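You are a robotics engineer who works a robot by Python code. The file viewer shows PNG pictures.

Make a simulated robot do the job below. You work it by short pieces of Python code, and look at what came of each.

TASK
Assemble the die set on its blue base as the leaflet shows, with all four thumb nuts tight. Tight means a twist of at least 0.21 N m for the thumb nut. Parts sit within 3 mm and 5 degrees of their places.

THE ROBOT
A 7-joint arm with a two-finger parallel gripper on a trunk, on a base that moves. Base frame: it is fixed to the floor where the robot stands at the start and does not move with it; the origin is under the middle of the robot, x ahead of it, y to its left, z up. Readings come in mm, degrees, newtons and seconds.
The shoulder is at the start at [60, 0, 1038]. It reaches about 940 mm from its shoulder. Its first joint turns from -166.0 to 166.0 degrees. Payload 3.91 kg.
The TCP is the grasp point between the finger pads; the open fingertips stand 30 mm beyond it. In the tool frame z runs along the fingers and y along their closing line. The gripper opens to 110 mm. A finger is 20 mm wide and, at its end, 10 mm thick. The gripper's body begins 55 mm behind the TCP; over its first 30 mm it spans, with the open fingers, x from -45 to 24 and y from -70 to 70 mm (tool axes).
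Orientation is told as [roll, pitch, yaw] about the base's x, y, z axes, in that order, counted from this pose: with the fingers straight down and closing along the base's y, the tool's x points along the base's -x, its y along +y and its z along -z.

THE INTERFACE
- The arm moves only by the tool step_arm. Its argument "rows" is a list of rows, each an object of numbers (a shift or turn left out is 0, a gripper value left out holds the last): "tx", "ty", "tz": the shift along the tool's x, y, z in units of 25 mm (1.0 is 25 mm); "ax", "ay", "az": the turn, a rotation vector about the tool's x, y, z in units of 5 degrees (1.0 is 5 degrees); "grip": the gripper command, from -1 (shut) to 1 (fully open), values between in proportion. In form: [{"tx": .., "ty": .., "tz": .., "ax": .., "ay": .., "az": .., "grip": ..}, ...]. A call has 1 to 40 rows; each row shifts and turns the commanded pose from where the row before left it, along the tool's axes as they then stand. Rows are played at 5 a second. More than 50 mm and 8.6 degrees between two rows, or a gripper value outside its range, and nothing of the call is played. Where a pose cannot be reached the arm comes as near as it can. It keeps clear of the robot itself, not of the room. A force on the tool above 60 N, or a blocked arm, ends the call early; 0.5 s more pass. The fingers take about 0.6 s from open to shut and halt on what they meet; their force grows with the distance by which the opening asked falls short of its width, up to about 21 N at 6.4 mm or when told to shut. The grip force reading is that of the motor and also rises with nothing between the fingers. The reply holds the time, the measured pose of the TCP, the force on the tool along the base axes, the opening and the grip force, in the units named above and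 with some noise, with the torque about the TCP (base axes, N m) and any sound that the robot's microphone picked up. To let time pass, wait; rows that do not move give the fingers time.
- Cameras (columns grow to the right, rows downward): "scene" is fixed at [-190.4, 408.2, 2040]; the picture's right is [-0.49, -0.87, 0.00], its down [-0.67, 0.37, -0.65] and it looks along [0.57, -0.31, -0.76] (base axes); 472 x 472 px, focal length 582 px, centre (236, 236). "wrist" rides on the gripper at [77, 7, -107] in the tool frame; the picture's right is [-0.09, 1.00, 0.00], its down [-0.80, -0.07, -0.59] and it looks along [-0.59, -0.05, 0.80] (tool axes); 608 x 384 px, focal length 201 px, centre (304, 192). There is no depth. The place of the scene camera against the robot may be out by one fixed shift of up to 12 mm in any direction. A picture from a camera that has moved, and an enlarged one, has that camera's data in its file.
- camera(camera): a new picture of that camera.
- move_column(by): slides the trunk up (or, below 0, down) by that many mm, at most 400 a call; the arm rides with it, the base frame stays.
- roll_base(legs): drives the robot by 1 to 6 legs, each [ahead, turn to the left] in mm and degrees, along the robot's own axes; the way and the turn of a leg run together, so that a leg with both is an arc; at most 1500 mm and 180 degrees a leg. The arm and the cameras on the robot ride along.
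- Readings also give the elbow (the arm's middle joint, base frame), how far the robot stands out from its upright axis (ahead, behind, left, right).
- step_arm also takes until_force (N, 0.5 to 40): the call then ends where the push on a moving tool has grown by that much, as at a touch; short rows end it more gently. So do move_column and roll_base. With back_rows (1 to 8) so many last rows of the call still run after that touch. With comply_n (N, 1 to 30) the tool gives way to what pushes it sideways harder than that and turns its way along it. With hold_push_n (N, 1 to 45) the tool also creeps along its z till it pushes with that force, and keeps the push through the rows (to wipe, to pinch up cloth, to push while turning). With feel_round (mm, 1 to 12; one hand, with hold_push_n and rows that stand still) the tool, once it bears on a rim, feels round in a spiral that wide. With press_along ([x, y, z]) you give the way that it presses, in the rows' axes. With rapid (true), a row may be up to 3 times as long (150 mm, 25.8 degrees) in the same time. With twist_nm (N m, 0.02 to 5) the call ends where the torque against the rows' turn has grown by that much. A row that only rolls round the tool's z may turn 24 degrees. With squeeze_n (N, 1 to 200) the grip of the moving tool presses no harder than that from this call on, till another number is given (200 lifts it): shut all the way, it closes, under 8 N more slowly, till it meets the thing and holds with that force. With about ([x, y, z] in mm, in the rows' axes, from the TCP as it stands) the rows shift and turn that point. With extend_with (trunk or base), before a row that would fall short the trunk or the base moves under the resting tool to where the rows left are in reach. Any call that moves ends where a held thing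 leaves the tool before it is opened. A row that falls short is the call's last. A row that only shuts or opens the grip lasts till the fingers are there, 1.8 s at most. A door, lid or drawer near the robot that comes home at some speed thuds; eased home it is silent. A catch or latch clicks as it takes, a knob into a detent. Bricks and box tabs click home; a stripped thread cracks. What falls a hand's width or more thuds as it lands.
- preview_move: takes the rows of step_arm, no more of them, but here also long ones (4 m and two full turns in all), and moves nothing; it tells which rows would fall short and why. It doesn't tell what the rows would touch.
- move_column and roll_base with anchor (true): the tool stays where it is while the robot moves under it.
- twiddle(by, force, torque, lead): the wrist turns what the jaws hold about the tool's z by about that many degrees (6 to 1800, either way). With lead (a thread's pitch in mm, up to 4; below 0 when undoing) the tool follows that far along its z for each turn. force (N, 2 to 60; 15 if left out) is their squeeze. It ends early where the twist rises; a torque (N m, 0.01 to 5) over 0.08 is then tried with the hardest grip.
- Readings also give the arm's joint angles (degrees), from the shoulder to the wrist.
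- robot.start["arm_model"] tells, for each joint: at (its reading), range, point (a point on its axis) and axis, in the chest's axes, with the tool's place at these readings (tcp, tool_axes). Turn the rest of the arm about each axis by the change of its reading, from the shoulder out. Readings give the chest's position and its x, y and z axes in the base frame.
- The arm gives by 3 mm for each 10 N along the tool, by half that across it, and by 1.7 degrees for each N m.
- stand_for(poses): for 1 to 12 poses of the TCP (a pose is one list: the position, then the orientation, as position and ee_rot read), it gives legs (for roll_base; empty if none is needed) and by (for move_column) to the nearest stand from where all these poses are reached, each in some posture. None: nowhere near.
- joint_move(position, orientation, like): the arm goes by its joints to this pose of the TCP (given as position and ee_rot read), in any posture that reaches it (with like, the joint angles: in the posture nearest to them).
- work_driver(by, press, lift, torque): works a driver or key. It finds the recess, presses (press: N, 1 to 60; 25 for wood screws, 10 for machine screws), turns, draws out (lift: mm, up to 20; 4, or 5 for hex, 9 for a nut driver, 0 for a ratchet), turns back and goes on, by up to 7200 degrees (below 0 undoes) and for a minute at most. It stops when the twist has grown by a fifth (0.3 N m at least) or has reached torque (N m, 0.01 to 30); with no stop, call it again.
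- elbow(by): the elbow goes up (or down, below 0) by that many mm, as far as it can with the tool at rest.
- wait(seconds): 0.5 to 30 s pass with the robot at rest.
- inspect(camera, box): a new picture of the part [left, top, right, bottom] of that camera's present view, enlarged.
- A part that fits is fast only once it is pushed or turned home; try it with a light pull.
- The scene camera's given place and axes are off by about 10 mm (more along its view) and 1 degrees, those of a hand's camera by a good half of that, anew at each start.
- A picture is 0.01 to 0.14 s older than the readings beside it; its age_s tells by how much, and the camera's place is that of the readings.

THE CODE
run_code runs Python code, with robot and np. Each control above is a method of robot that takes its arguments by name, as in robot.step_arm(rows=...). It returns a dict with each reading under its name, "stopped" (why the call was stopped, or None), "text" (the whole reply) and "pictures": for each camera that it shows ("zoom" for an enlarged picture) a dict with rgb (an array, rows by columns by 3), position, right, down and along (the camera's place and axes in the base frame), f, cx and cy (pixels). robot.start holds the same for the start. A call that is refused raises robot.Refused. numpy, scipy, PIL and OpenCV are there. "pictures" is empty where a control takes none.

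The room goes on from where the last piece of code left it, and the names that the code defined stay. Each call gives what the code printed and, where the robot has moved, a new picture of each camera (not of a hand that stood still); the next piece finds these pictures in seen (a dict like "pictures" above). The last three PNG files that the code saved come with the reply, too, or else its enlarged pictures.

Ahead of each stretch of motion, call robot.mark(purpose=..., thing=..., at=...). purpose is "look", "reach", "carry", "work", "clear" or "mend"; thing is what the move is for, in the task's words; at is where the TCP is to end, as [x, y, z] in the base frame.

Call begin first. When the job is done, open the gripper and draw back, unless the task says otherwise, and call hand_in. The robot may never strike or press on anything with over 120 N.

Request:
begin()

```text
The code runs in /workdir/runs/start0.
t: 0.0
position: [257.6, -237.6, 1190.9]
ee_rot: [0.0, 0.1, 0.1]
wrist_force: [-0.5, 0.1, 1.0]
moment: [0.0, 0.01, 0.0]
opening: 109.9
grip_force: 0.0
joint angles: [16.7, -13.9, -27.0, 111.9, -6.4, 80.7, -42.0]
elbow: [-0.4, 1.5, 1415.7]
trunk travel left (down, up): [-483.0, 127.0]
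robot x, y, heading: [2.8, 0.7, -0.0]
stands out: [312.0, 250.0, 258.0, 308.0]
chest position: [-0.8, 0.9, 1037.3]
chest axes: [[1.0, 0.0, 0.0], [0.0, 1.0, 0.0], [0.0, 0.0, 1.0]]
at 0 s; pictures: scene, wrist
```

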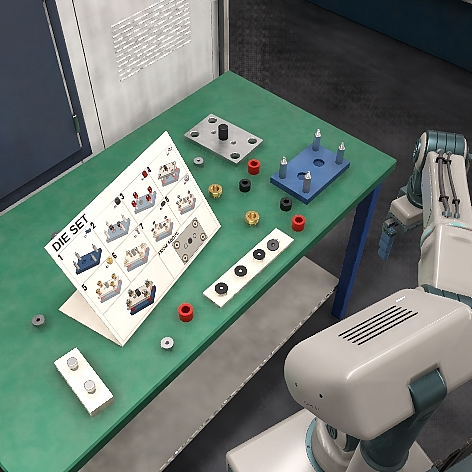

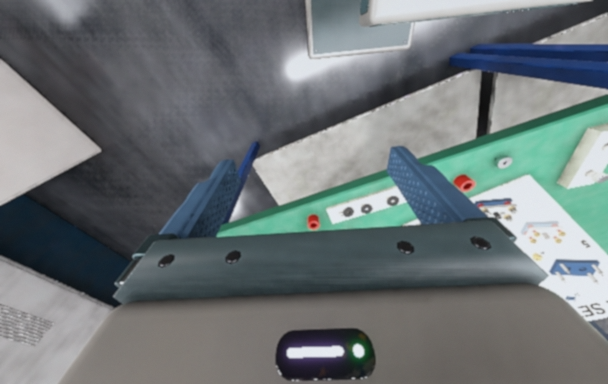

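```python
import numpy as np
from PIL import Image
print(robot.start.keys())
print(robot.start['arm_model'])
for k,v in robot.start['pictures'].items():
    print(k,{a:b for a,b in v.items() if a!='rgb'})
def z(box,name,cam='scene'):
    r=robot.inspect(camera=cam,box=box)
    p=r['pictures']['zoom']
    Image.fromarray(p['rgb']).save(name)
    print(p['rgb'].shape,{a:b for a,b in p.items() if a!='rgb'})
    return p
a=z([40,125,230,350],'a.png')
b=z([175,100,365,290],'b.png')
c=z([20,260,240,430],'c.png')
```

```text
dict_keys(['stopped', 'text', 't', 'position', 'ee_rot', 'wrist_force', 'moment', 'opening', 'grip_force', 'joint angles', 'elbow', 'trunk travel left (down, up)', 'robot x, y, heading', 'stands out', 'chest position', 'chest axes', 'pictures', 'arm_model'])
{'at': [16.74, -13.94, -26.97, 111.86, -6.35, 80.66, -41.99], 'range': [[-164.0, 164.0], [-84.0, 118.0], [-147.0, 147.0], [2.0, 147.0], [-164.0, 164.0], [-115.0, 115.0], [-172.0, 172.0]], 'point': [[60.0, 0.0, -159.9], [60.0, 0.0, 0.1], [33.7, 7.9, 110.7], [-1.3, 0.5, 377.0], [82.6, -80.6, 395.9], [257.1, -237.7, 357.3], [257.2, -237.7, 287.3]], 'axis': [[0.0, 0.0, -1.0], [0.288, 0.9576, 0.0], [-0.2307, 0.0694, 0.9705], [0.6782, 0.7267, 0.1093], [0.7334, -0.6601, -0.1621], [0.669, 0.7433, 0.0001], [0.0001, 0.0, -1.0]], 'slides': [False, False, False, False, False, False, False], 'tcp': [257.2, -237.7, 152.3], 'tool_axes': [[-1.0, 0.0, -0.0001], [0.0, 1.0, 0.0], [0.0001, 0.0, -1.0]]}
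scene {'position': array([-190.4,  408.2, 2040. ]), 'right': array([-0.4864, -0.8737,  0.    ]), 'down': array([-0.6662,  0.3709, -0.647 ]), 'along': array([ 0.5653, -0.3147, -0.7625]), 'f': 582.4, 'cx': 236.0, 'cy': 236.0, 'age_s': 0.119}
wrist {'position': array([ 180.6, -231.3, 1299.3]), 'right': array([0.0884, 0.9961, 0.0018]), 'down': array([ 0.8008, -0.0721,  0.5946]), 'along': array([ 0.5924, -0.0511, -0.804 ]), 'f': 200.9, 'cx': 304.0, 'cy': 192.0, 'age_s': 0.133}
(472, 472, 3) {'position': array([-190.4,  408.2, 2040. ]), 'right': array([-0.4864, -0.8737,  0.    ]), 'down': array([-0.6662,  0.3709, -0.647 ]), 'along': array([ 0.5653, -0.3147, -0.7625]), 'f': 1221.7, 'cx': 447.9, 'cy': 232.9, 'age_s': 0.119}
(472, 472, 3) {'position': array([-190.4,  408.2, 2040. ]), 'right': array([-0.4864, -0.8737,  0.    ]), 'down': array([-0.6662,  0.3709, -0.647 ]), 'along': array([ 0.5653, -0.3147, -0.7625]), 'f': 1446.8, 'cx': 151.5, 'cy': 337.9, 'age_s': 0.119}
(472, 472, 3) {'position': array([-190.4,  408.2, 2040. ]), 'right': array([-0.4864, -0.8737,  0.    ]), 'down': array([-0.6662,  0.3709, -0.647 ]), 'along': array([ 0.5653, -0.3147, -0.7625]), 'f': 1249.5, 'cx': 463.4, 'cy': 2.1, 'age_s': 0.119}
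at 0 s; pictures: a.png, b.png, c.png
```

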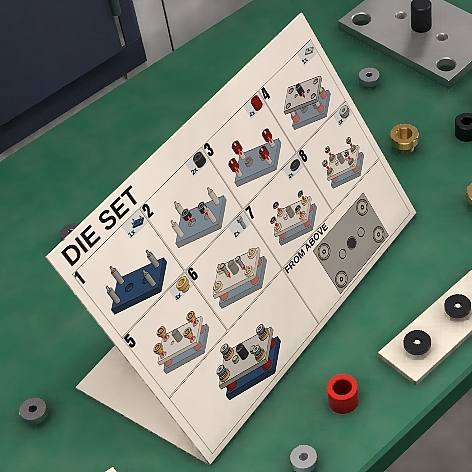

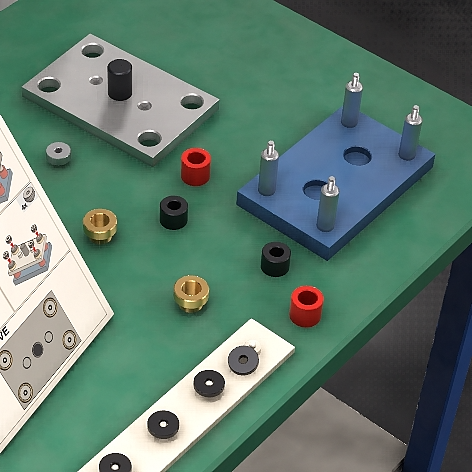

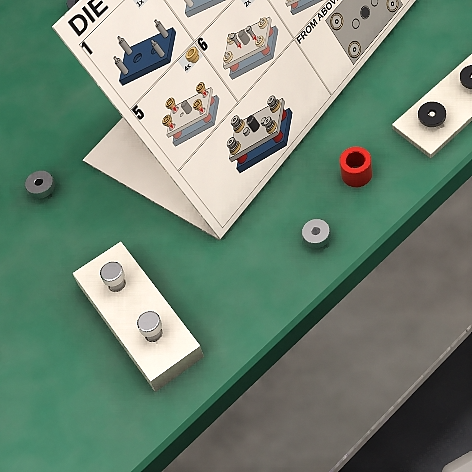

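```python
import cv2
S=robot.start['pictures']['scene']
def mosaic(box,tile=78,cam='scene'):
    # stitch zooms to a 6x scene image
    l,t,r,b=box
    k=6
    out=np.zeros(((b-t)*k,(r-l)*k,3),np.uint8)
    ys=list(range(t,b,tile-6)); xs=list(range(l,r,tile-6))
    for y in ys:
        for x in xs:
            x0=min(x,472-tile);y0=min(y,472-tile)
            p=robot.inspect(camera=cam,box=[x0,y0,x0+tile,y0+tile])['pictures']['zoom']
            s=p['f']/S['f']
            # zoom pixel u' = (u-236)*s+cx ; out pixel U=(u-l)*k
            M=np.array([[k/s,0,(236-l)*k-p['cx']*k/s],[0,k/s,(236-t)*k-p['cy']*k/s]])
            M[:,2]+=0.5*(k/s)-0.5
            w=cv2.warpAffine(p['rgb'],M,(out.shape[1],out.shape[0]),flags=cv2.INTER_LINEAR)
            m=cv2.warpAffine(np.full(p['rgb'].shape[:2],255,np.uint8),M,(out.shape[1],out.shape[0]))>254
            out[m]=w[m]
    return out
big=mosaic([0,60,420,430])
Image.fromarray(big).save('/workdir/big0.png')
src=np.float32([[44,247],[168,131],[221,226],[122,346]])
src=(src-[0,60])*6
dst=np.float32([[0,0],[1500,0],[1500,1100],[0,1100]])
H=cv2.getPerspectiveTransform(src.astype(np.float32),dst)
leaf=cv2.warpPerspective(big,H,(1500,1100),flags=cv2.INTER_CUBIC)
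Image.fromarray(leaf).save('leaf.png')
```

```text
at 0 s; pictures: leaf.png
```

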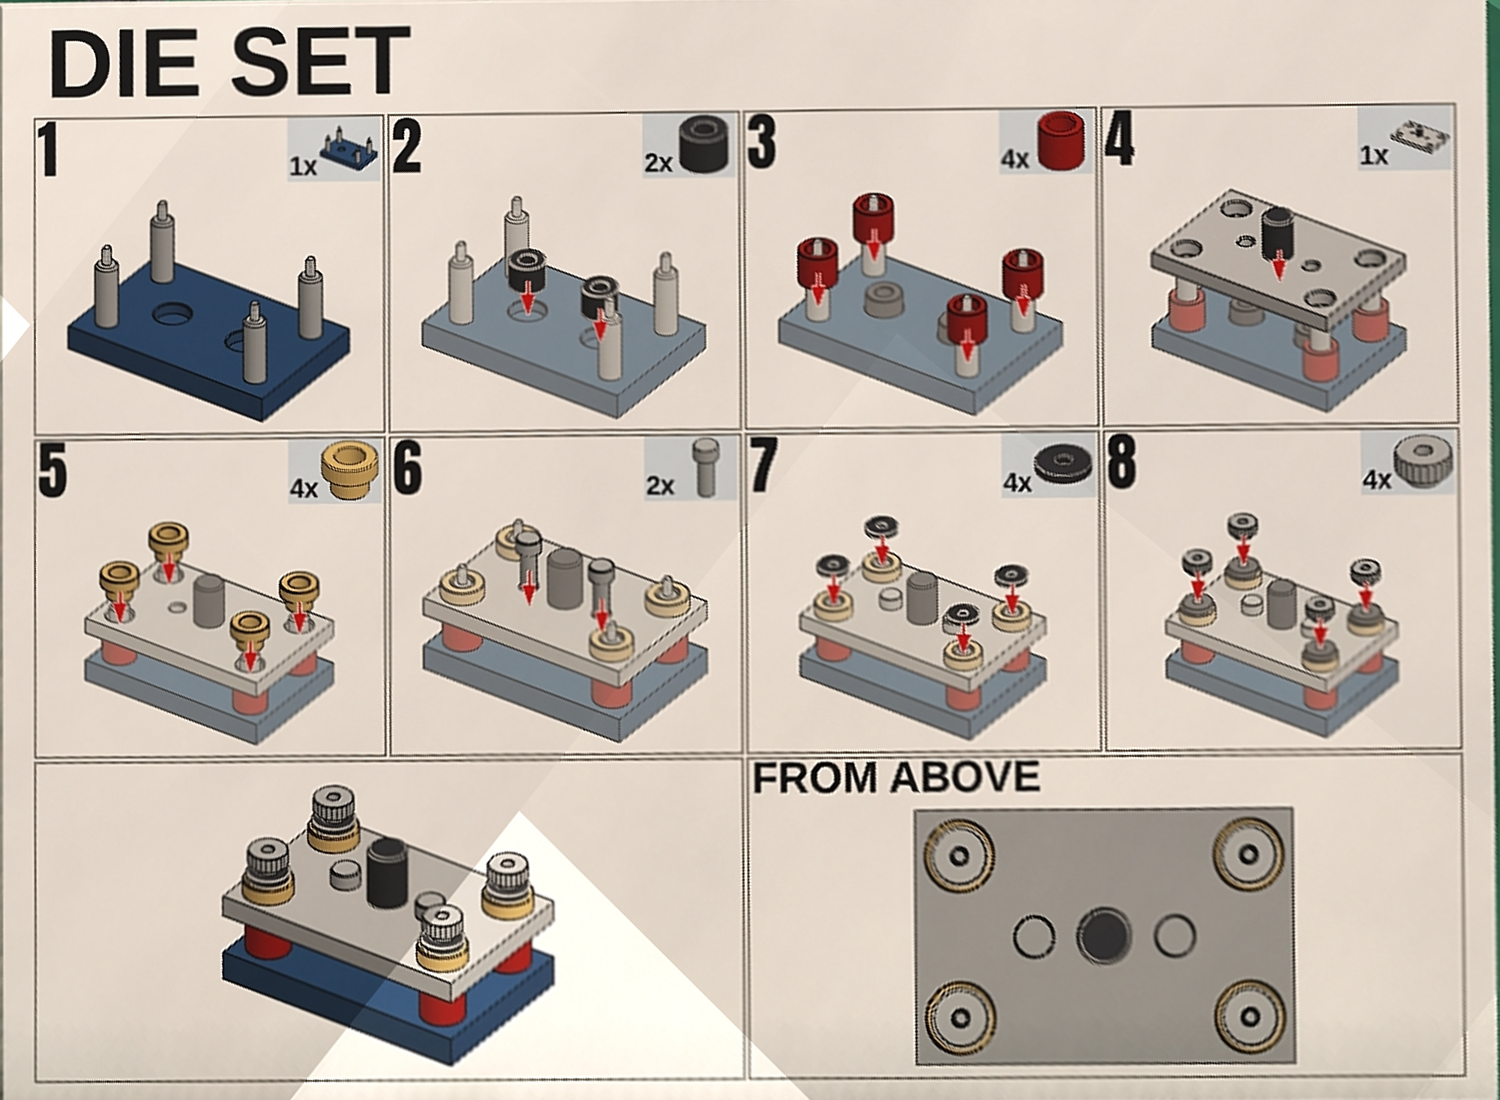

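```python
Image.fromarray(big[(90-60)*6:(320-60)*6,150*6:400*6]).save('a.png')
Image.fromarray(big[(190-60)*6:(430-60)*6,0*6:250*6]).save('b.png')
w=robot.start['pictures']['wrist']
Image.fromarray(w['rgb']).resize((1520,960),Image.LANCZOS).save('c.png')
```

```text
at 0 s; pictures: a.png, b.png, c.png
```

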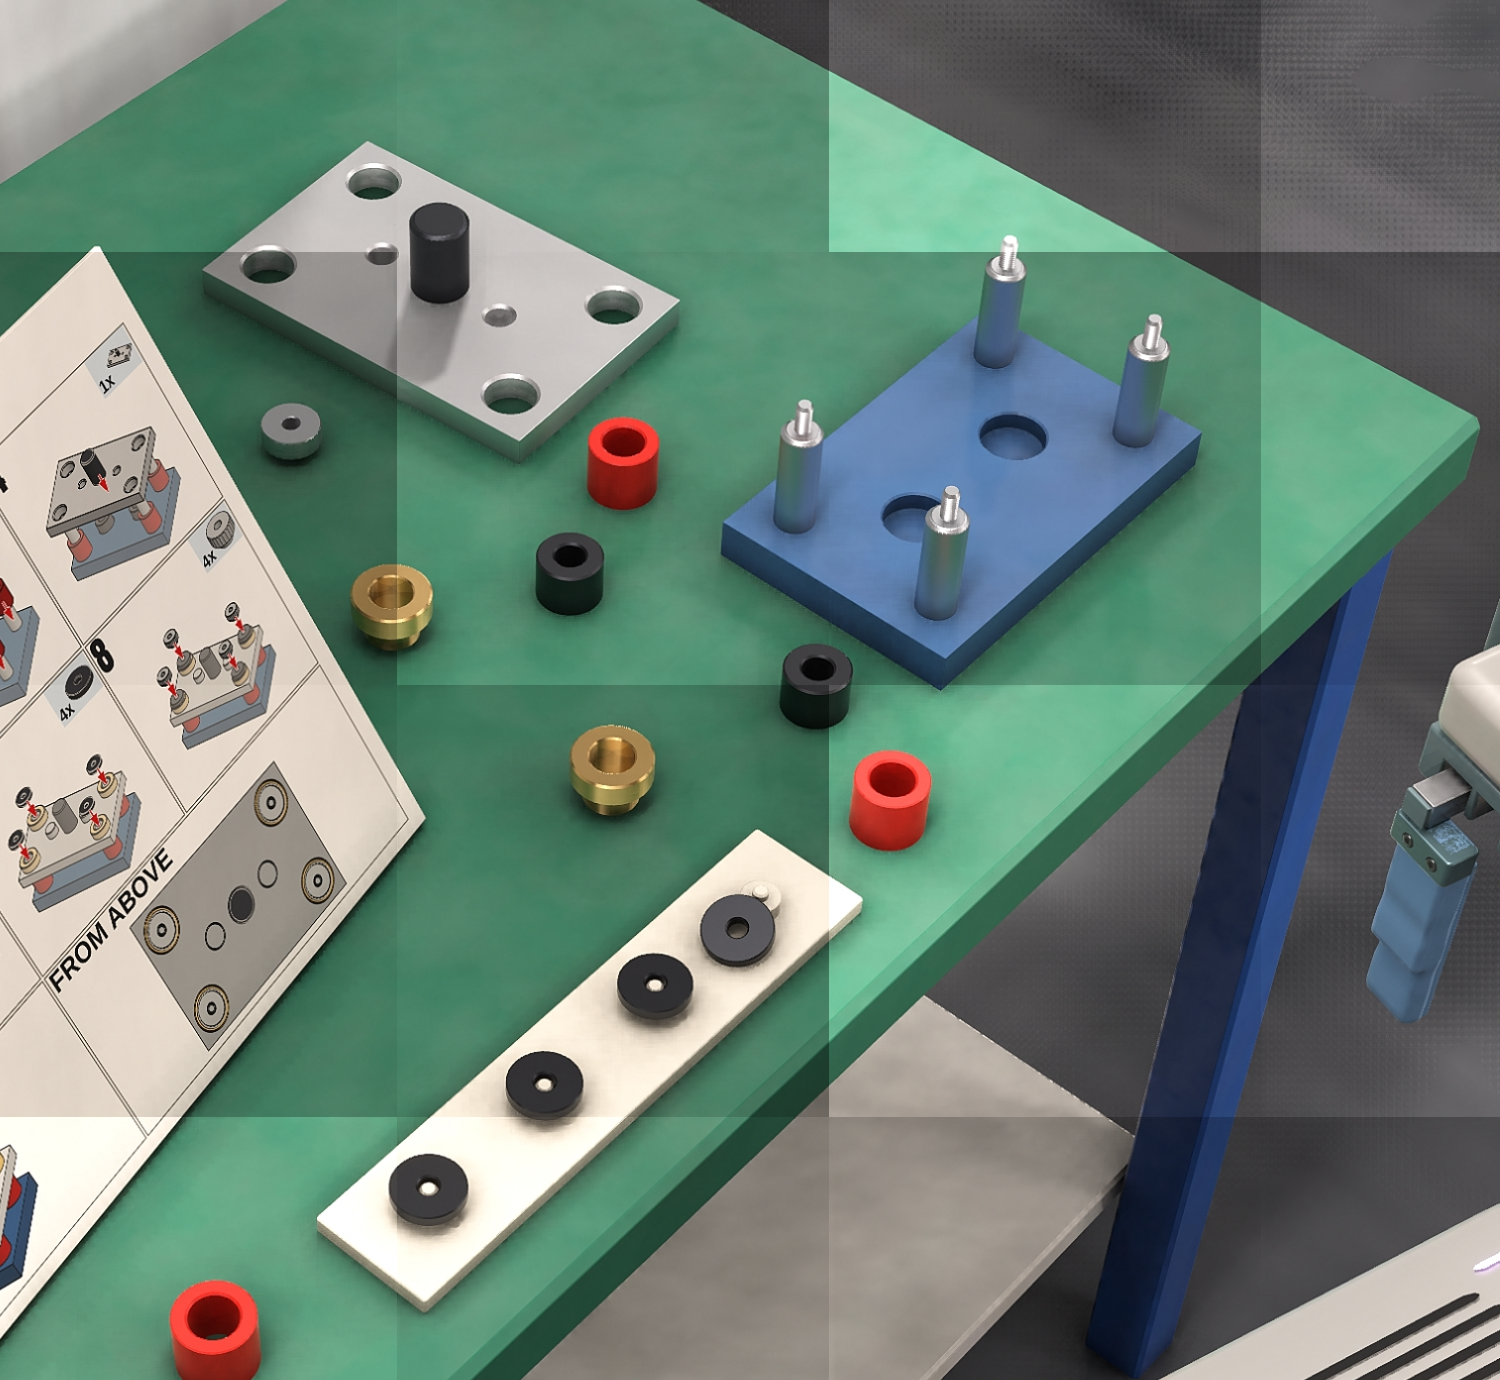

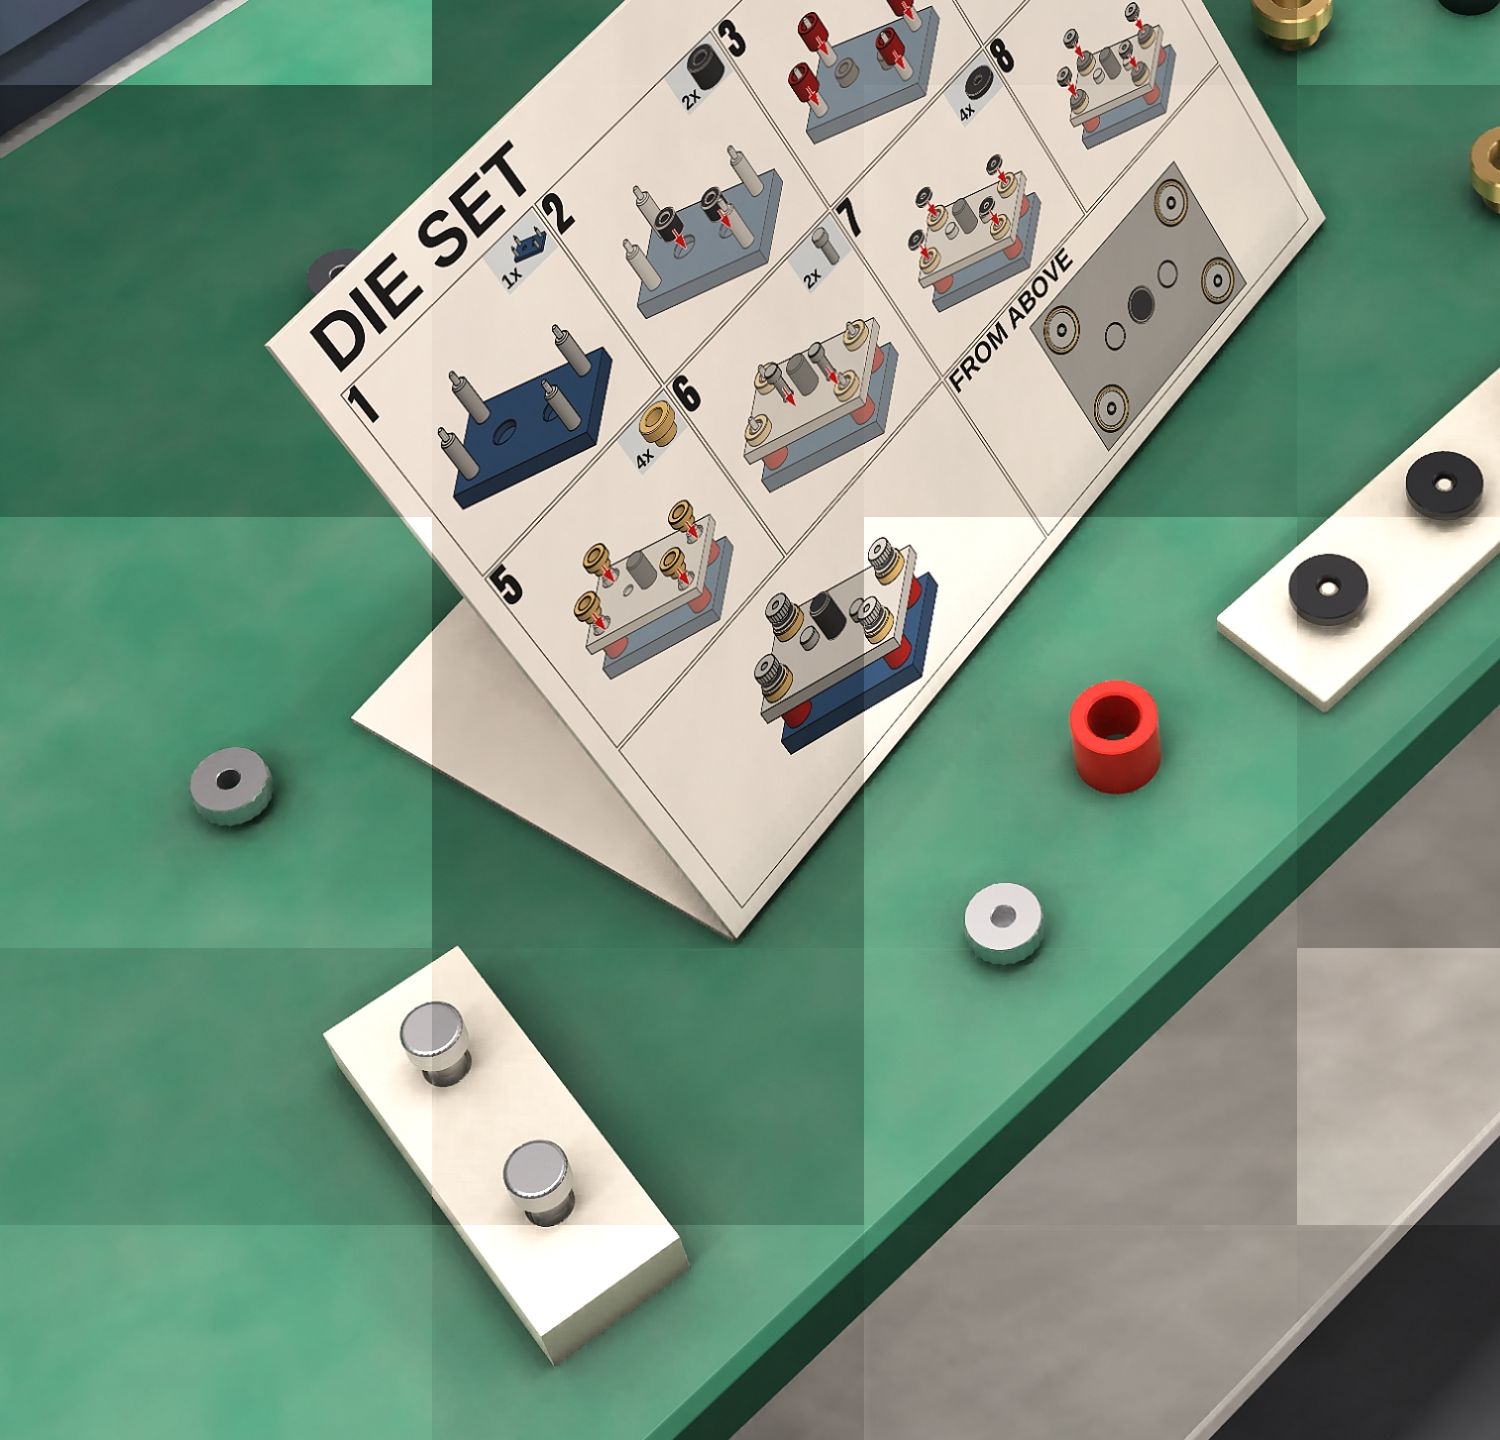

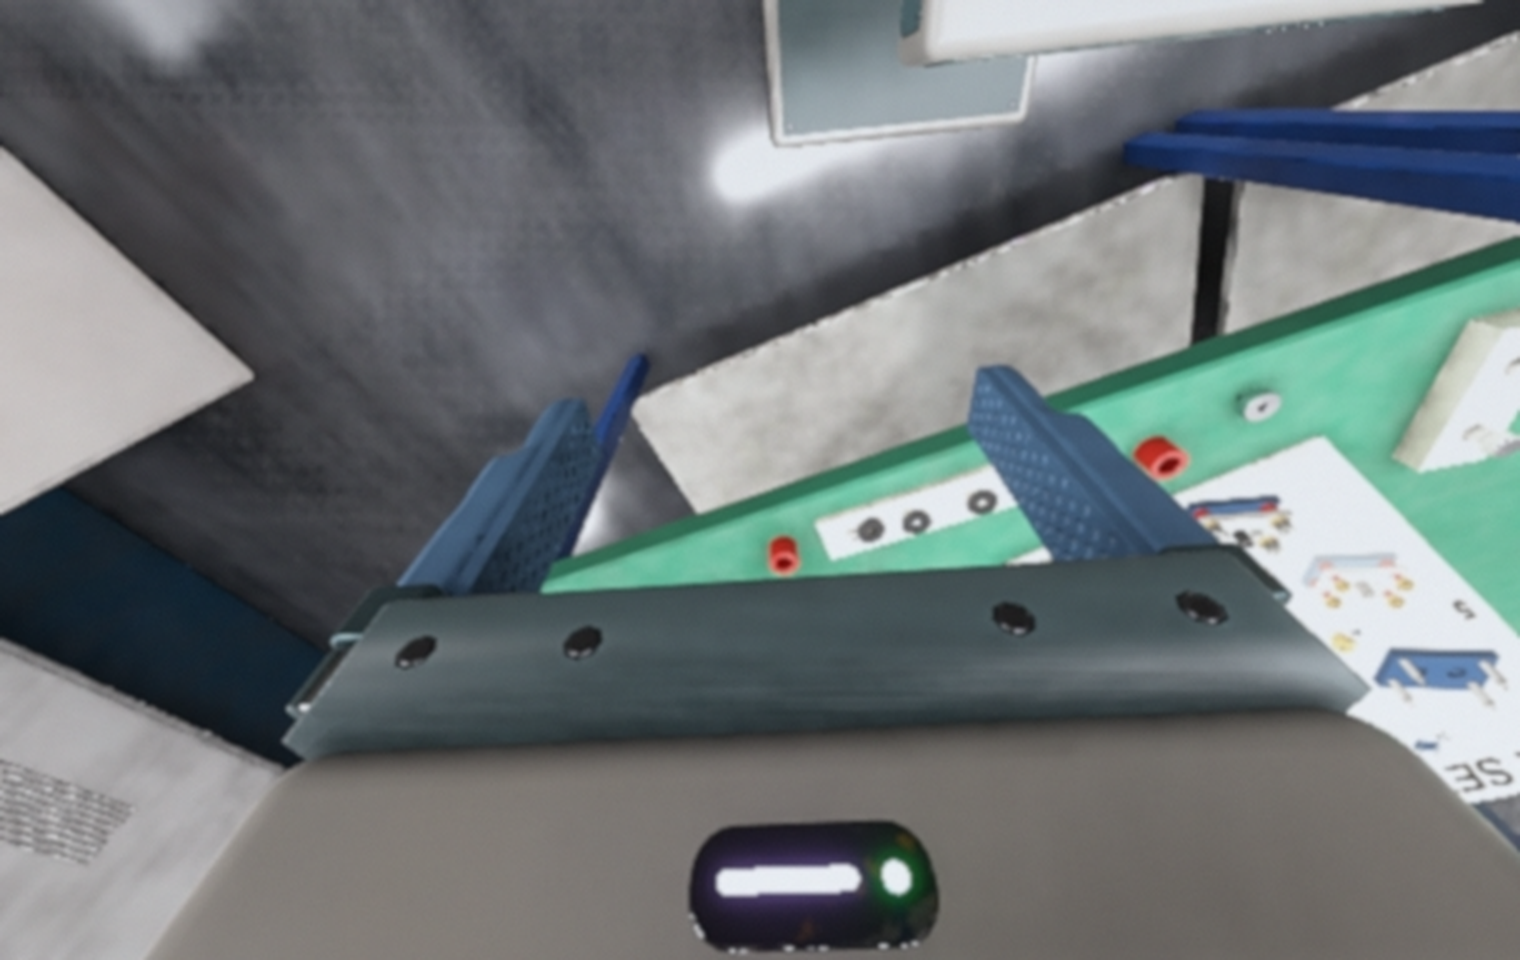

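```python
def ray(p,u,v):
    d=np.array(p['along'])+np.array(p['right'])*(u-p['cx'])/p['f']+np.array(p['down'])*(v-p['cy'])/p['f']
    return np.array(p['position'],float),d/np.linalg.norm(d)
def onz(p,u,v,zz):
    o,d=ray(p,u,v); return o+d*(zz-o[2])/d[2]
def proj(p,X):
    X=np.asarray(X,float)-p['position']
    zc=X@p['along']
    return np.stack([p['cx']+p['f']*(X@p['right'])/zc,p['cy']+p['f']*(X@p['down'])/zc],-1)
def tri(rs):
    A=np.zeros((3,3));b=np.zeros(3)
    for o,d in rs:
        M=np.eye(3)-np.outer(d,d);A+=M;b+=M@o
    X=np.linalg.solve(A,b)
    return X,[np.linalg.norm(np.cross(X-o,d)) for o,d in rs]
A_=lambda u,v:(150+u/6,90+v/6)
B_=lambda u,v:(u/6,190+v/6)
pairs={'red1':(A_(891,779),(785,562)),'w2':(A_(654,985),(917,521)),'w3':(A_(544,1084),(982,502)),'w1':(A_(737,928),(870,529)),'red2':(B_(1113,716),(1168,463)),'nut':(B_(1003,915),(1263,407)),'leafc':(B_(737,938),(1322,437))}
for k,(s,ww) in pairs.items():
    X,e=tri([ray(S,*s),ray(w,ww[0]/2.5,ww[1]/2.5)])
    print(k,X.round(1),np.round(e,1))
a=z([290,150,470,260],'a.png','wrist')
b=z([440,100,608,230],'b.png','wrist')
```

```text
red1 [ 634.6 -242.9  870.1] [9.2 9.2]
w2 [578.8 -88.9 875.7] [10.4 10.4]
w3 [553.6 -21.8 879.6] [10.1 10.1]
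w1 [ 594.7 -139.8  866.6] [10.5 10.5]
red2 [509.3 149.2 892.2] [10.7 10.7]
nut [456.  220.9 883.8] [9.7 9.7]
leafc [504.  310.7 871.2] [8.8 8.8]
(384, 608, 3) {'position': array([ 180.6, -231.3, 1299.3]), 'right': array([0.0884, 0.9961, 0.0018]), 'down': array([ 0.8008, -0.0721,  0.5946]), 'along': array([ 0.5924, -0.0511, -0.804 ]), 'f': 678.6, 'cx': 47.3, 'cy': 148.1, 'age_s': 0.133}
(384, 608, 3) {'position': array([ 180.6, -231.3, 1299.3]), 'right': array([0.0884, 0.9961, 0.0018]), 'down': array([ 0.8008, -0.0721,  0.5946]), 'along': array([ 0.5924, -0.0511, -0.804 ]), 'f': 593.4, 'cx': -290.0, 'cy': 271.8, 'age_s': 0.133}
at 0 s; pictures: a.png, b.png
```

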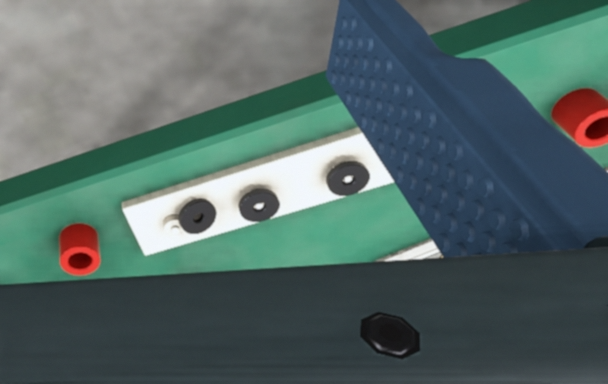

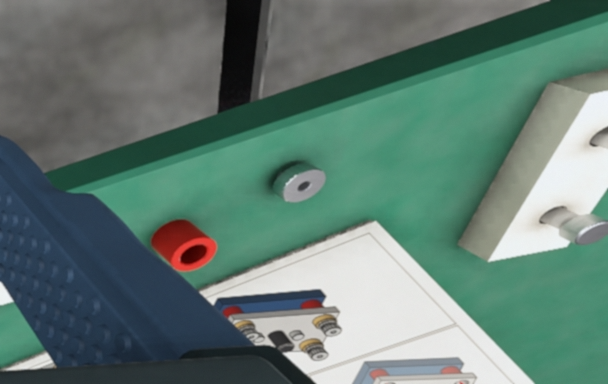

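```python
T0=860
pts={'post_a':(A_(804,404),T0+95),'post_b':(A_(951,490),T0+95),'post_c':(A_(1154,318),T0+95),'post_d':(A_(1010,240),T0+95),
'basec1':(A_(722,524),T0+20),'basec2':(A_(944,657),T0+20),'basec3':(A_(1201,433),T0+20),
'rec1':(A_(916,517),T0+20),'rec2':(A_(1013,436),T0+20),
'blk1':(A_(817,668),T0+22),'blk2':(A_(570,555),T0+22),'red1':(A_(891,779),T0+28),'red3':(A_(624,441),T0+28),'red2':(B_(1113,716),T0+28),
'br1':(A_(612,755),T0+24),'br2':(A_(392,594),T0+24),'nut1':(A_(291,423),T0+14),'nut2':(B_(1003,915),T0+14),'nut3':(B_(229,778),T0+14),'nut4':(B_(342,275),T0+14),
'knob':(A_(439,220),T0+55),'plc1':(A_(366,142),T0+14),'plc2':(A_(204,270),T0+14),'plc3':(A_(520,441),T0+14),'plc4':(A_(680,300),T0+14),
'w1':(A_(737,928),T0+10),'w2':(A_(654,985),T0+16),'w3':(A_(544,1084),T0+16),'w4':(A_(428,1188),T0+16),
'p1':(B_(434,1026),T0+65),'p2':(B_(537,1166),T0+65),
'leafL':(B_(737,938),T0),'leafR':(B_(1325,217),T0),'leafback':(B_(352,718),T0),'tabcorner':(A_(1478,420),T0),'tabedge':(B_(640,1438),T0),'tabfar':((229,71),T0),'tabfar2':((0,213),T0)}
P0={}
for k,(uv,zz) in pts.items():
    P0[k]=onz(S,*uv,zz); print(k,P0[k].round(0))
# leaflet top: assume perpendicular to bottom edge
e=P0['leafR']-P0['leafL'];e/=np.linalg.norm(e)
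for uv,q in [(B_(266,344),P0['leafL']),(A_(98,247),P0['leafR'])]:
    o,d=ray(S,*uv); t=((q-o)@e)/(d@e); print('top',(o+t*d).round(0))
for zz in [1000,1030,1060,1090]:
    print(zz,onz(S,*B_(266,344),zz).round(0),onz(S,*A_(98,247),zz).round(0))
print(np.linalg.norm(P0['leafR']-P0['leafL']))
```

```text
post_a [ 798. -294.  955.]
post_b [ 718. -321.  955.]
post_c [ 769. -470.  955.]
post_d [ 849. -443.  955.]
basec1 [ 814. -263.  880.]
basec2 [ 689. -307.  880.]
basec3 [ 755. -500.  880.]
rec1 [ 773. -346.  880.]
rec2 [ 798. -419.  880.]
blk1 [ 710. -251.  882.]
blk2 [ 829. -188.  882.]
red1 [ 632. -240.  888.]
red3 [ 879. -247.  888.]
red2 [524. 146. 888.]
br1 [ 708. -141.  884.]
br2 [ 845. -102.  884.]
nut1 [ 983. -118.  874.]
nut2 [473. 218. 874.]
nut3 [675. 456. 874.]
nut4 [903. 337. 874.]
knob [1040. -232.  915.]
plc1 [1161. -253.  874.]
plc2 [1108. -132.  874.]
plc3 [ 917. -211.  874.]
plc4 [ 969. -333.  874.]
w1 [ 605. -144.  870.]
w2 [591. -94. 876.]
w3 [568. -27. 876.]
w4 [545.  40. 876.]
p1 [501. 421. 925.]
p2 [432. 408. 925.]
leafL [521. 309. 860.]
leafR [735. -60. 860.]
leafback [689. 406. 860.]
tabcorner [ 712. -642.  860.]
tabedge [355. 411. 860.]
tabfar [1358. -426.  860.]
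tabfar2 [1072.  448.  860.]
top [ 652.  385. 1123.]
top [ 864.   15. 1123.]
1000 [ 765.  381. 1000.] [1006.  -38. 1000.]
1030 [ 738.  382. 1030.] [ 972.  -25. 1030.]
1060 [ 710.  383. 1060.] [ 937.  -12. 1060.]
1090 [ 683.  384. 1090.] [9.03e+02 1.00e+00 1.09e+03]
426.1010504382623
at 0 s; pictures: none, as the robot has not moved
```

```python
for i in range(4):
    r=robot.camera(camera='wrist')
    print({k:v for k,v in r.items() if k not in('pictures','text')}, r['pictures']['wrist']['position'],r['pictures']['wrist']['along'])
print(r['text'])
for poses in [[[785,-380,910,0,0,19]],[[1040,-232,920,0,0,19]],[[903,337,895,0,0,19]],[[1100,50,895,0,0,19]],
   [[785,-380,910,0,0,19],[1040,-232,920,0,0,19],[903,337,895,0,0,19],[432,408,930,0,0,19],[675,456,895,0,0,19]]]:
    try:
        r=robot.stand_for(poses=poses); print(r['text'])
    except Exception as e: print(e)
a=z([200,250,472,472],'a.png')
b=z([330,100,472,300],'b.png')
c=z([250,0,470,100],'c.png','wrist')
```

```text
{'stopped': None, 'taken': ''} [ 180.6 -231.3 1299.3] [ 0.5924 -0.0511 -0.804 ]
{'stopped': None, 'taken': ''} [ 180.6 -231.3 1299.3] [ 0.5924 -0.0511 -0.804 ]
{'stopped': None, 'taken': ''} [ 180.6 -231.3 1299.3] [ 0.5924 -0.0511 -0.804 ]
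{'stopped': None, 'taken': ''} [ 180.6 -231.3 1299.3] [ 0.5924 -0.0511 -0.804 ]
taken
legs: [[0.0, -33.7], [270.4, 0.0], [0.0, 33.7]]
by: 0.0
legs: [[0.0, -36.9], [375.0, 0.0], [0.0, 51.9]]
by: 0.0
legs: None
by: None
legs: None
by: None
legs: None
by: None
(472, 472, 3) {'position': array([-190.4,  408.2, 2040. ]), 'right': array([-0.4864, -0.8737,  0.    ]), 'down': array([-0.6662,  0.3709, -0.647 ]), 'along': array([ 0.5653, -0.3147, -0.7625]), 'f': 1010.6, 'cx': 62.5, 'cy': 62.5, 'age_s': 0.119}
(472, 472, 3) {'position': array([-190.4,  408.2, 2040. ]), 'right': array([-0.4864, -0.8737,  0.    ]), 'down': array([-0.6662,  0.3709, -0.647 ]), 'along': array([ 0.5653, -0.3147, -0.7625]), 'f': 1374.4, 'cx': -85.0, 'cy': 321.0, 'age_s': 0.119}
(384, 608, 3) {'position': array([ 180.6, -231.3, 1299.3]), 'right': array([0.0884, 0.9961, 0.0018]), 'down': array([ 0.8008, -0.0721,  0.5946]), 'along': array([ 0.5924, -0.0511, -0.804 ]), 'f': 555.2, 'cx': 149.2, 'cy': 530.6, 'age_s': 0.133}
at 0 s; pictures: scene, wrist, a.png, b.png, c.png
```

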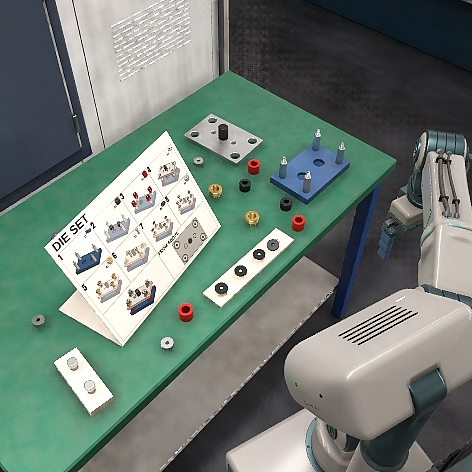

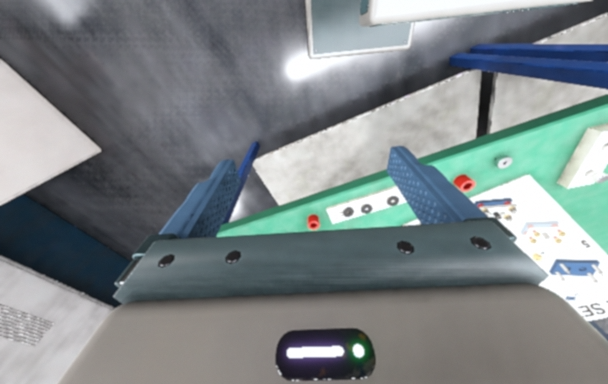

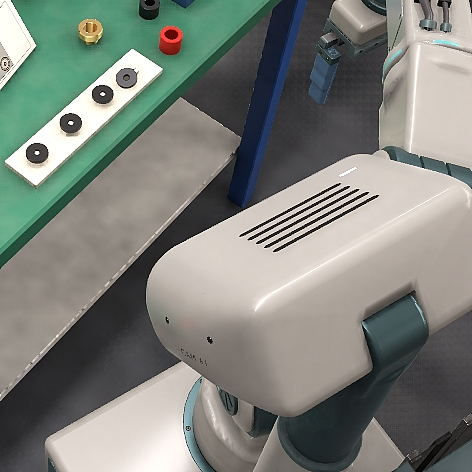

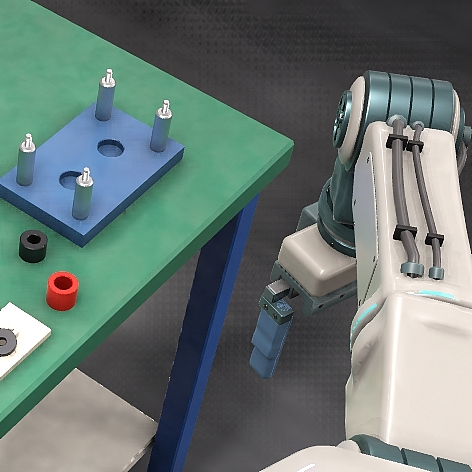

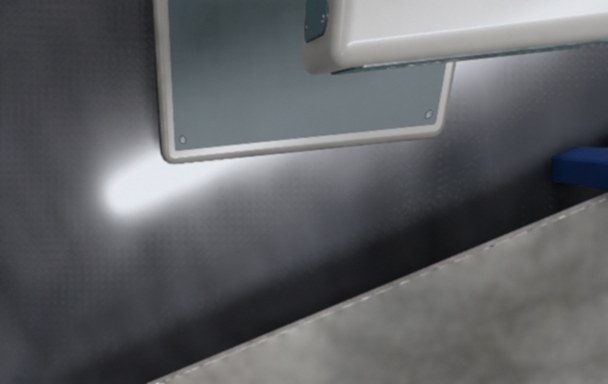

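```python
from scipy.spatial.transform import Rotation as Rot
from scipy.optimize import least_squares
AM=robot.start['arm_model']
q0=np.array(AM['at']);PT=np.array(AM['point']);AX=np.array(AM['axis']);AX/=np.linalg.norm(AX,axis=1)[:,None]
QR=np.array(AM['range'])
def fk(q):
    R=np.eye(3);t=np.zeros(3);pts=[]
    for i in range(7):
        pts.append(R@PT[i]+t)
        Ri=Rot.from_rotvec(AX[i]*np.radians(q[i]-q0[i])).as_matrix()
        t=R@(PT[i]-Ri@PT[i])+t;R=R@Ri
    return R@np.array(AM['tcp'])+t,R@np.array(AM['tool_axes']).T,np.array(pts)
for q4 in [2,5,10,15,20,30,40,60]:
    q=q0.copy();q[3]=q4
    p,R,pp=fk(q);print(q4,np.linalg.norm(pp[5]-pp[1]).round(1))
p,R,pp=fk(np.zeros(7));print(p.round(1),R.round(2),pp.round(1))
for k,(s,ww) in {'shelfc':(A_(1137,1140),(635,405)),'legfoot':(A_(1135,1370),(640,358))}.items():
    X,e=tri([ray(S,*s),ray(w,ww[0]/2.5,ww[1]/2.5)]);print(k,X.round(0),np.round(e,1),X[0]*.947+X[1]*.321,-X[0]*.321+X[1]*.947)
for ww in [(1130,152),(1180,122)]:
    X=onz(w,ww[0]/2.5,ww[1]/2.5,0);print(X.round(0),X[0]*.947+X[1]*.321,-X[0]*.321+X[1]*.947)
def uv2xy(u,v): return np.array([u*.947-v*.321,u*.321+v*.947])
for u,v,pitch in [(900,0,0),(930,0,0),(950,0,0),(963,29,0),(963,29,-15),(963,29,-30),(930,-554,0),(950,-554,0),(970,-554,0),(1000,-554,0),(1030,-554,0)]:
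    x,y=uv2xy(u,v)
    r=robot.stand_for(poses=[[x,y,895,0,pitch,19]])
    if r['legs']:
        X=np.zeros(2);h=0
        for a,t in r['legs']:
            X=X+a*np.array([np.cos(np.radians(h)),np.sin(np.radians(h))]);h+=t
        print(u,v,pitch,r['legs'],r['by'],'u,v',round(X@[.947,.321]),round(X@[-.321,.947]),h)
    else: print(u,v,pitch,r['legs'])
```

```text
2 731.1
5 732.5
10 733.7
15 733.6
20 732.0
30 724.7
40 711.8
60 670.1
[ 60.   0. 935.] [[ 1.  0.  0.]
 [-0.  1. -0.]
 [-0.  0.  1.]] [[ 6.000e+01  0.000e+00 -1.599e+02]
 [ 6.000e+01  0.000e+00  1.000e-01]
 [ 6.000e+01 -0.000e+00  1.141e+02]
 [ 9.780e+01 -0.000e+00  3.801e+02]
 [ 6.000e+01  0.000e+00  4.921e+02]
 [ 6.010e+01 -0.000e+00  7.300e+02]
 [ 6.000e+01  0.000e+00  8.000e+02]]
shelfc [ 748. -581.  220.] [20.3 20.3] 522.1245297015232 -789.9021371174733
legfoot [ 735. -616.  -53.] [17. 17.] 498.6186143459904 -819.0084436981062
[327. 565.   0.] 491.3602133535758 429.8402616604416
[282. 652.   0.] 476.0174473450806 526.5646327270165
900 0 0 [[225.0, 0.0], [0.0, 15.0]] 0.0 u,v 213 -72 15.0
930 0 0 [[225.0, 0.0], [0.0, 15.0]] 0.0 u,v 213 -72 15.0
950 0 0 [[225.0, 0.0], [0.0, 15.0]] 0.0 u,v 213 -72 15.0
963 29 0 None
963 29 -15 [[225.0, 0.0], [0.0, 15.0]] 0.0 u,v 213 -72 15.0
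963 29 -30 [[225.0, 0.0], [0.0, 15.0]] 0.0 u,v 213 -72 15.0
930 -554 0 [[0.0, -40.2], [1277.2, 0.0], [0.0, 55.2]] 0.0 u,v 659 -1094 15.0
950 -554 0 [[0.0, -40.2], [1277.2, 0.0], [0.0, 55.2]] 0.0 u,v 659 -1094 15.0
970 -554 0 [[0.0, -33.7], [1352.1, 0.0], [0.0, 48.7]] -100.0 u,v 824 -1072 15.0
1000 -554 0 [[0.0, -33.7], [1352.1, 0.0], [0.0, 48.7]] 100.0 u,v 824 -1072 15.0
1030 -554 0 [[0.0, -33.7], [1352.1, 0.0], [0.0, 48.7]] 100.0 u,v 824 -1072 15.0
at 0 s; pictures: scene, wrist
```

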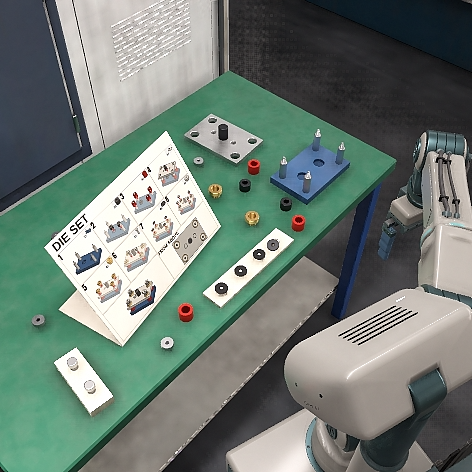

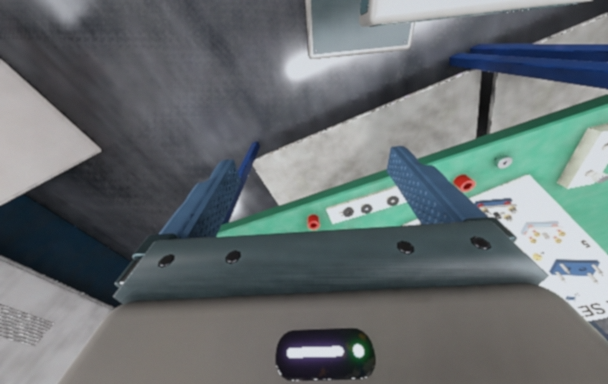

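```python
def line(p,uvs,zz):
    P=np.array([onz(p,u,v,zz)[:2] for u,v in uvs]);d=P[-1]-P[0];d/=np.linalg.norm(d)
    n=np.array([d[1],-d[0]]);n*=np.sign(n[0])
    return np.degrees(np.arctan2(n[1],n[0])).round(2),(P@n).round(0)
for zz in [855,865,875]:
    print('table',zz,line(w,[(545/2.5,585/2.5),(1520/2.5,262/2.5)],zz),line(S,[B_(640,1438),A_(1478,420)],zz))
for zz in [150,200,250,300]:
    print('shelf',zz,line(w,[(635/2.5,402/2.5),(1200/2.5,172/2.5)],zz),line(S,[(128,472),A_(1137,1165)],zz))
im=Image.fromarray(big[(270-60)*6:(430-60)*6,160*6:380*6]);im.save('a.png')
b=z([230,20,500,190],'b.png','wrist')
print(robot.start['text'])
```

```text
table 855 (np.float64(18.3), array([445., 445.])) (np.float64(18.7), array([470., 470.]))
table 865 (np.float64(18.3), array([438., 438.])) (np.float64(18.7), array([466., 466.]))
table 875 (np.float64(18.3), array([430., 430.])) (np.float64(18.7), array([461., 461.]))
shelf 150 (np.float64(17.95), array([531., 531.])) (np.float64(14.94), array([607., 607.]))
shelf 200 (np.float64(17.95), array([512., 512.])) (np.float64(14.94), array([589., 589.]))
shelf 250 (np.float64(17.95), array([493., 493.])) (np.float64(14.94), array([571., 571.]))
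shelf 300 (np.float64(17.95), array([475., 475.])) (np.float64(14.94), array([553., 553.]))
(384, 608, 3) {'position': array([ 180.6, -231.3, 1299.3]), 'right': array([0.0884, 0.9961, 0.0018]), 'down': array([ 0.8008, -0.0721,  0.5946]), 'along': array([ 0.5924, -0.0511, -0.804 ]), 'f': 452.4, 'cx': 166.6, 'cy': 387.9, 'age_s': 0.133}
t: 0.0
position: [257.6, -237.6, 1190.9]
ee_rot: [0.0, 0.1, 0.1]
wrist_force: [-0.5, 0.1, 1.0]
moment: [0.0, 0.01, 0.0]
opening: 109.9
grip_force: 0.0
joint angles: [16.7, -13.9, -27.0, 111.9, -6.4, 80.7, -42.0]
elbow: [-0.4, 1.5, 1415.7]
trunk travel left (down, up): [-483.0, 127.0]
robot x, y, heading: [2.8, 0.7, -0.0]
stands out: [312.0, 250.0, 258.0, 308.0]
chest position: [-0.8, 0.9, 1037.3]
chest axes: [[1.0, 0.0, 0.0], [0.0, 1.0, 0.0], [0.0, 0.0, 1.0]]
at 0 s; pictures: a.png, b.png
```

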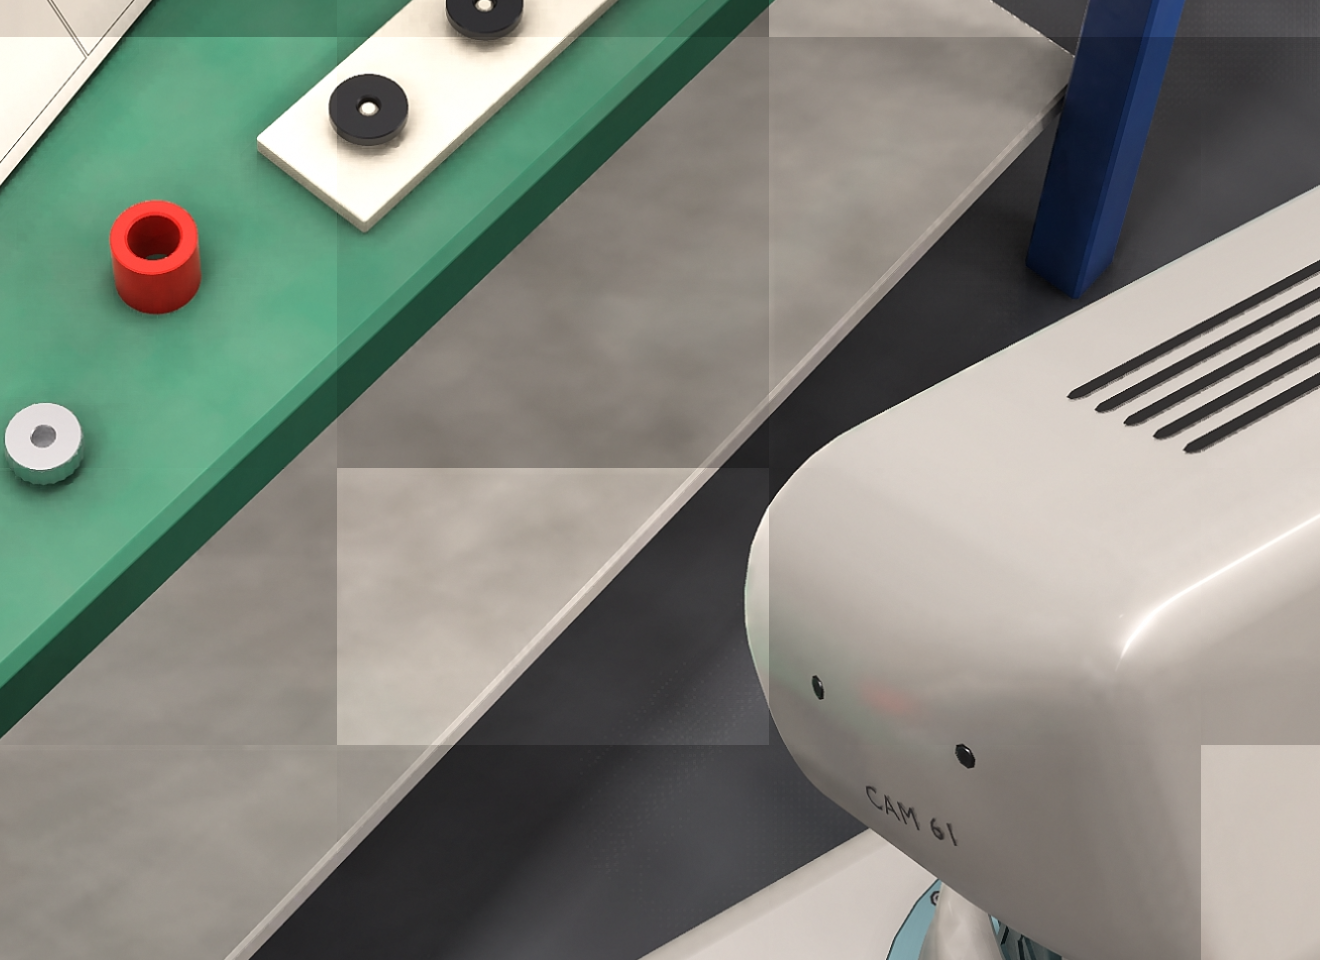

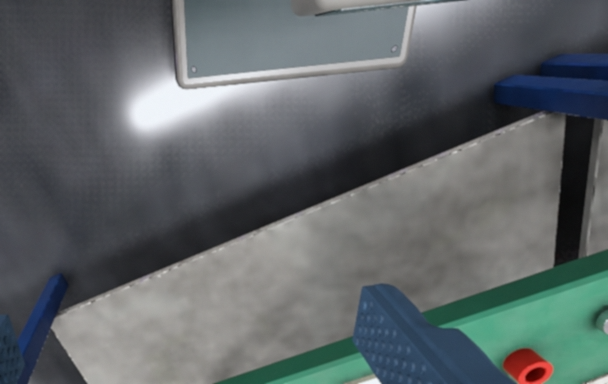

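```python
W0=robot.start['pictures']['wrist']
robot.mark(purpose='reach',thing='black die button',at=[583,-214,1191])
r=robot.roll_base(legs=[[0,-48.3],[289,66.7]])
print(r['text'])
last=r
```

```text
t: 5.7
position: [579.4, -221.1, 1190.3]
ee_rot: [0.0, 0.0, 17.9]
wrist_force: [-0.1, -0.8, 0.3]
moment: [-0.02, -0.03, -0.01]
opening: 109.9
grip_force: 0.0
joint angles: [16.7, -13.9, -27.0, 111.8, -6.3, 80.6, -42.1]
elbow: [260.0, -72.8, 1416.1]
trunk travel left (down, up): [-483.0, 127.0]
robot x, y, heading: [259.6, -72.7, 17.8]
stands out: [312.0, 254.0, 258.0, 308.0]
chest position: [260.3, -73.4, 1038.2]
chest axes: [[0.9523, 0.3052, -0.0002], [-0.3052, 0.9523, -0.0001], [0.0002, 0.0001, 1.0]]
at 6 s; pictures: scene, wrist
```

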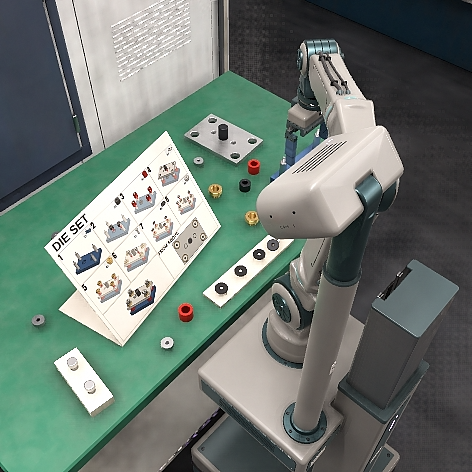

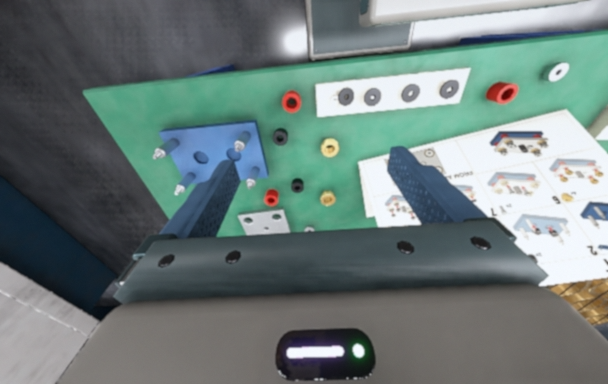

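```python
import time,pickle
def R_of(rpy):
    return Rot.from_euler('xyz',rpy,degrees=True).as_matrix()@np.diag([-1.,1,-1])
def rpy_of(R):
    return Rot.from_matrix(R@np.diag([-1.,1,-1])).as_euler('xyz',degrees=True)
def camR(p): return np.array([p['right'],p['down'],p['along']]).T
for rr,pp in [(robot.start,W0),(last,seen['wrist'])]:
    R=R_of(rr['ee_rot']);print(R.T@(pp['position']-rr['position']),(R.T@camR(pp)).T.round(4).tolist())
def wmosaic(box=(0,0,608,290),k=6):
    l,t,r,b=box
    tw,th=101.33*6/k,64*6/k
    out=np.zeros(((b-t)*k,(r-l)*k,3),np.uint8);base=None
    for y in np.arange(t,b-4,th-6):
        for x in np.arange(l,r-4,tw-6):
            x0=int(min(x,608-tw));y0=int(min(y,384-th))
            p=robot.inspect(camera='wrist',box=[x0,y0,x0+int(tw),y0+int(th)])['pictures']['zoom']
            s=p['f']/200.9
            M=np.array([[k/s,0,(304-l)*k-p['cx']*k/s],[0,k/s,(192-t)*k-p['cy']*k/s]])
            M[:,2]+=0.5*(k/s)-0.5
            ww=cv2.warpAffine(p['rgb'],M,(out.shape[1],out.shape[0]),flags=cv2.INTER_LINEAR)
            m=cv2.warpAffine(np.full(p['rgb'].shape[:2],255,np.uint8),M,(out.shape[1],out.shape[0]))>254
            out[m]=ww[m]
    q={a:p[a] for a in('position','right','down','along')}
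    q.update(rgb=out,f=200.9*k,cx=(304-l)*k,cy=(192-t)*k)
    return q
t0=time.time()
V1=wmosaic((70,30,608,290))
print(time.time()-t0)
Image.fromarray(V1['rgb'][150:1250,400:1900]).save('a.png')
Image.fromarray(V1['rgb'][100:1560,1600:]).save('b.png')
```

```text
[  77.17796349    6.43438069 -108.26546401] [[-0.0901, 0.9959, -0.002], [-0.7996, -0.0735, -0.596], [-0.5937, -0.0521, 0.803]]
[  77.88432948    6.13524424 -106.9       ] [[-0.0905, 0.9959, 0.0007], [-0.801, -0.0723, -0.5943], [-0.5918, -0.0543, 0.8042]]
10.661947965621948
at 6 s; pictures: a.png, b.png
```

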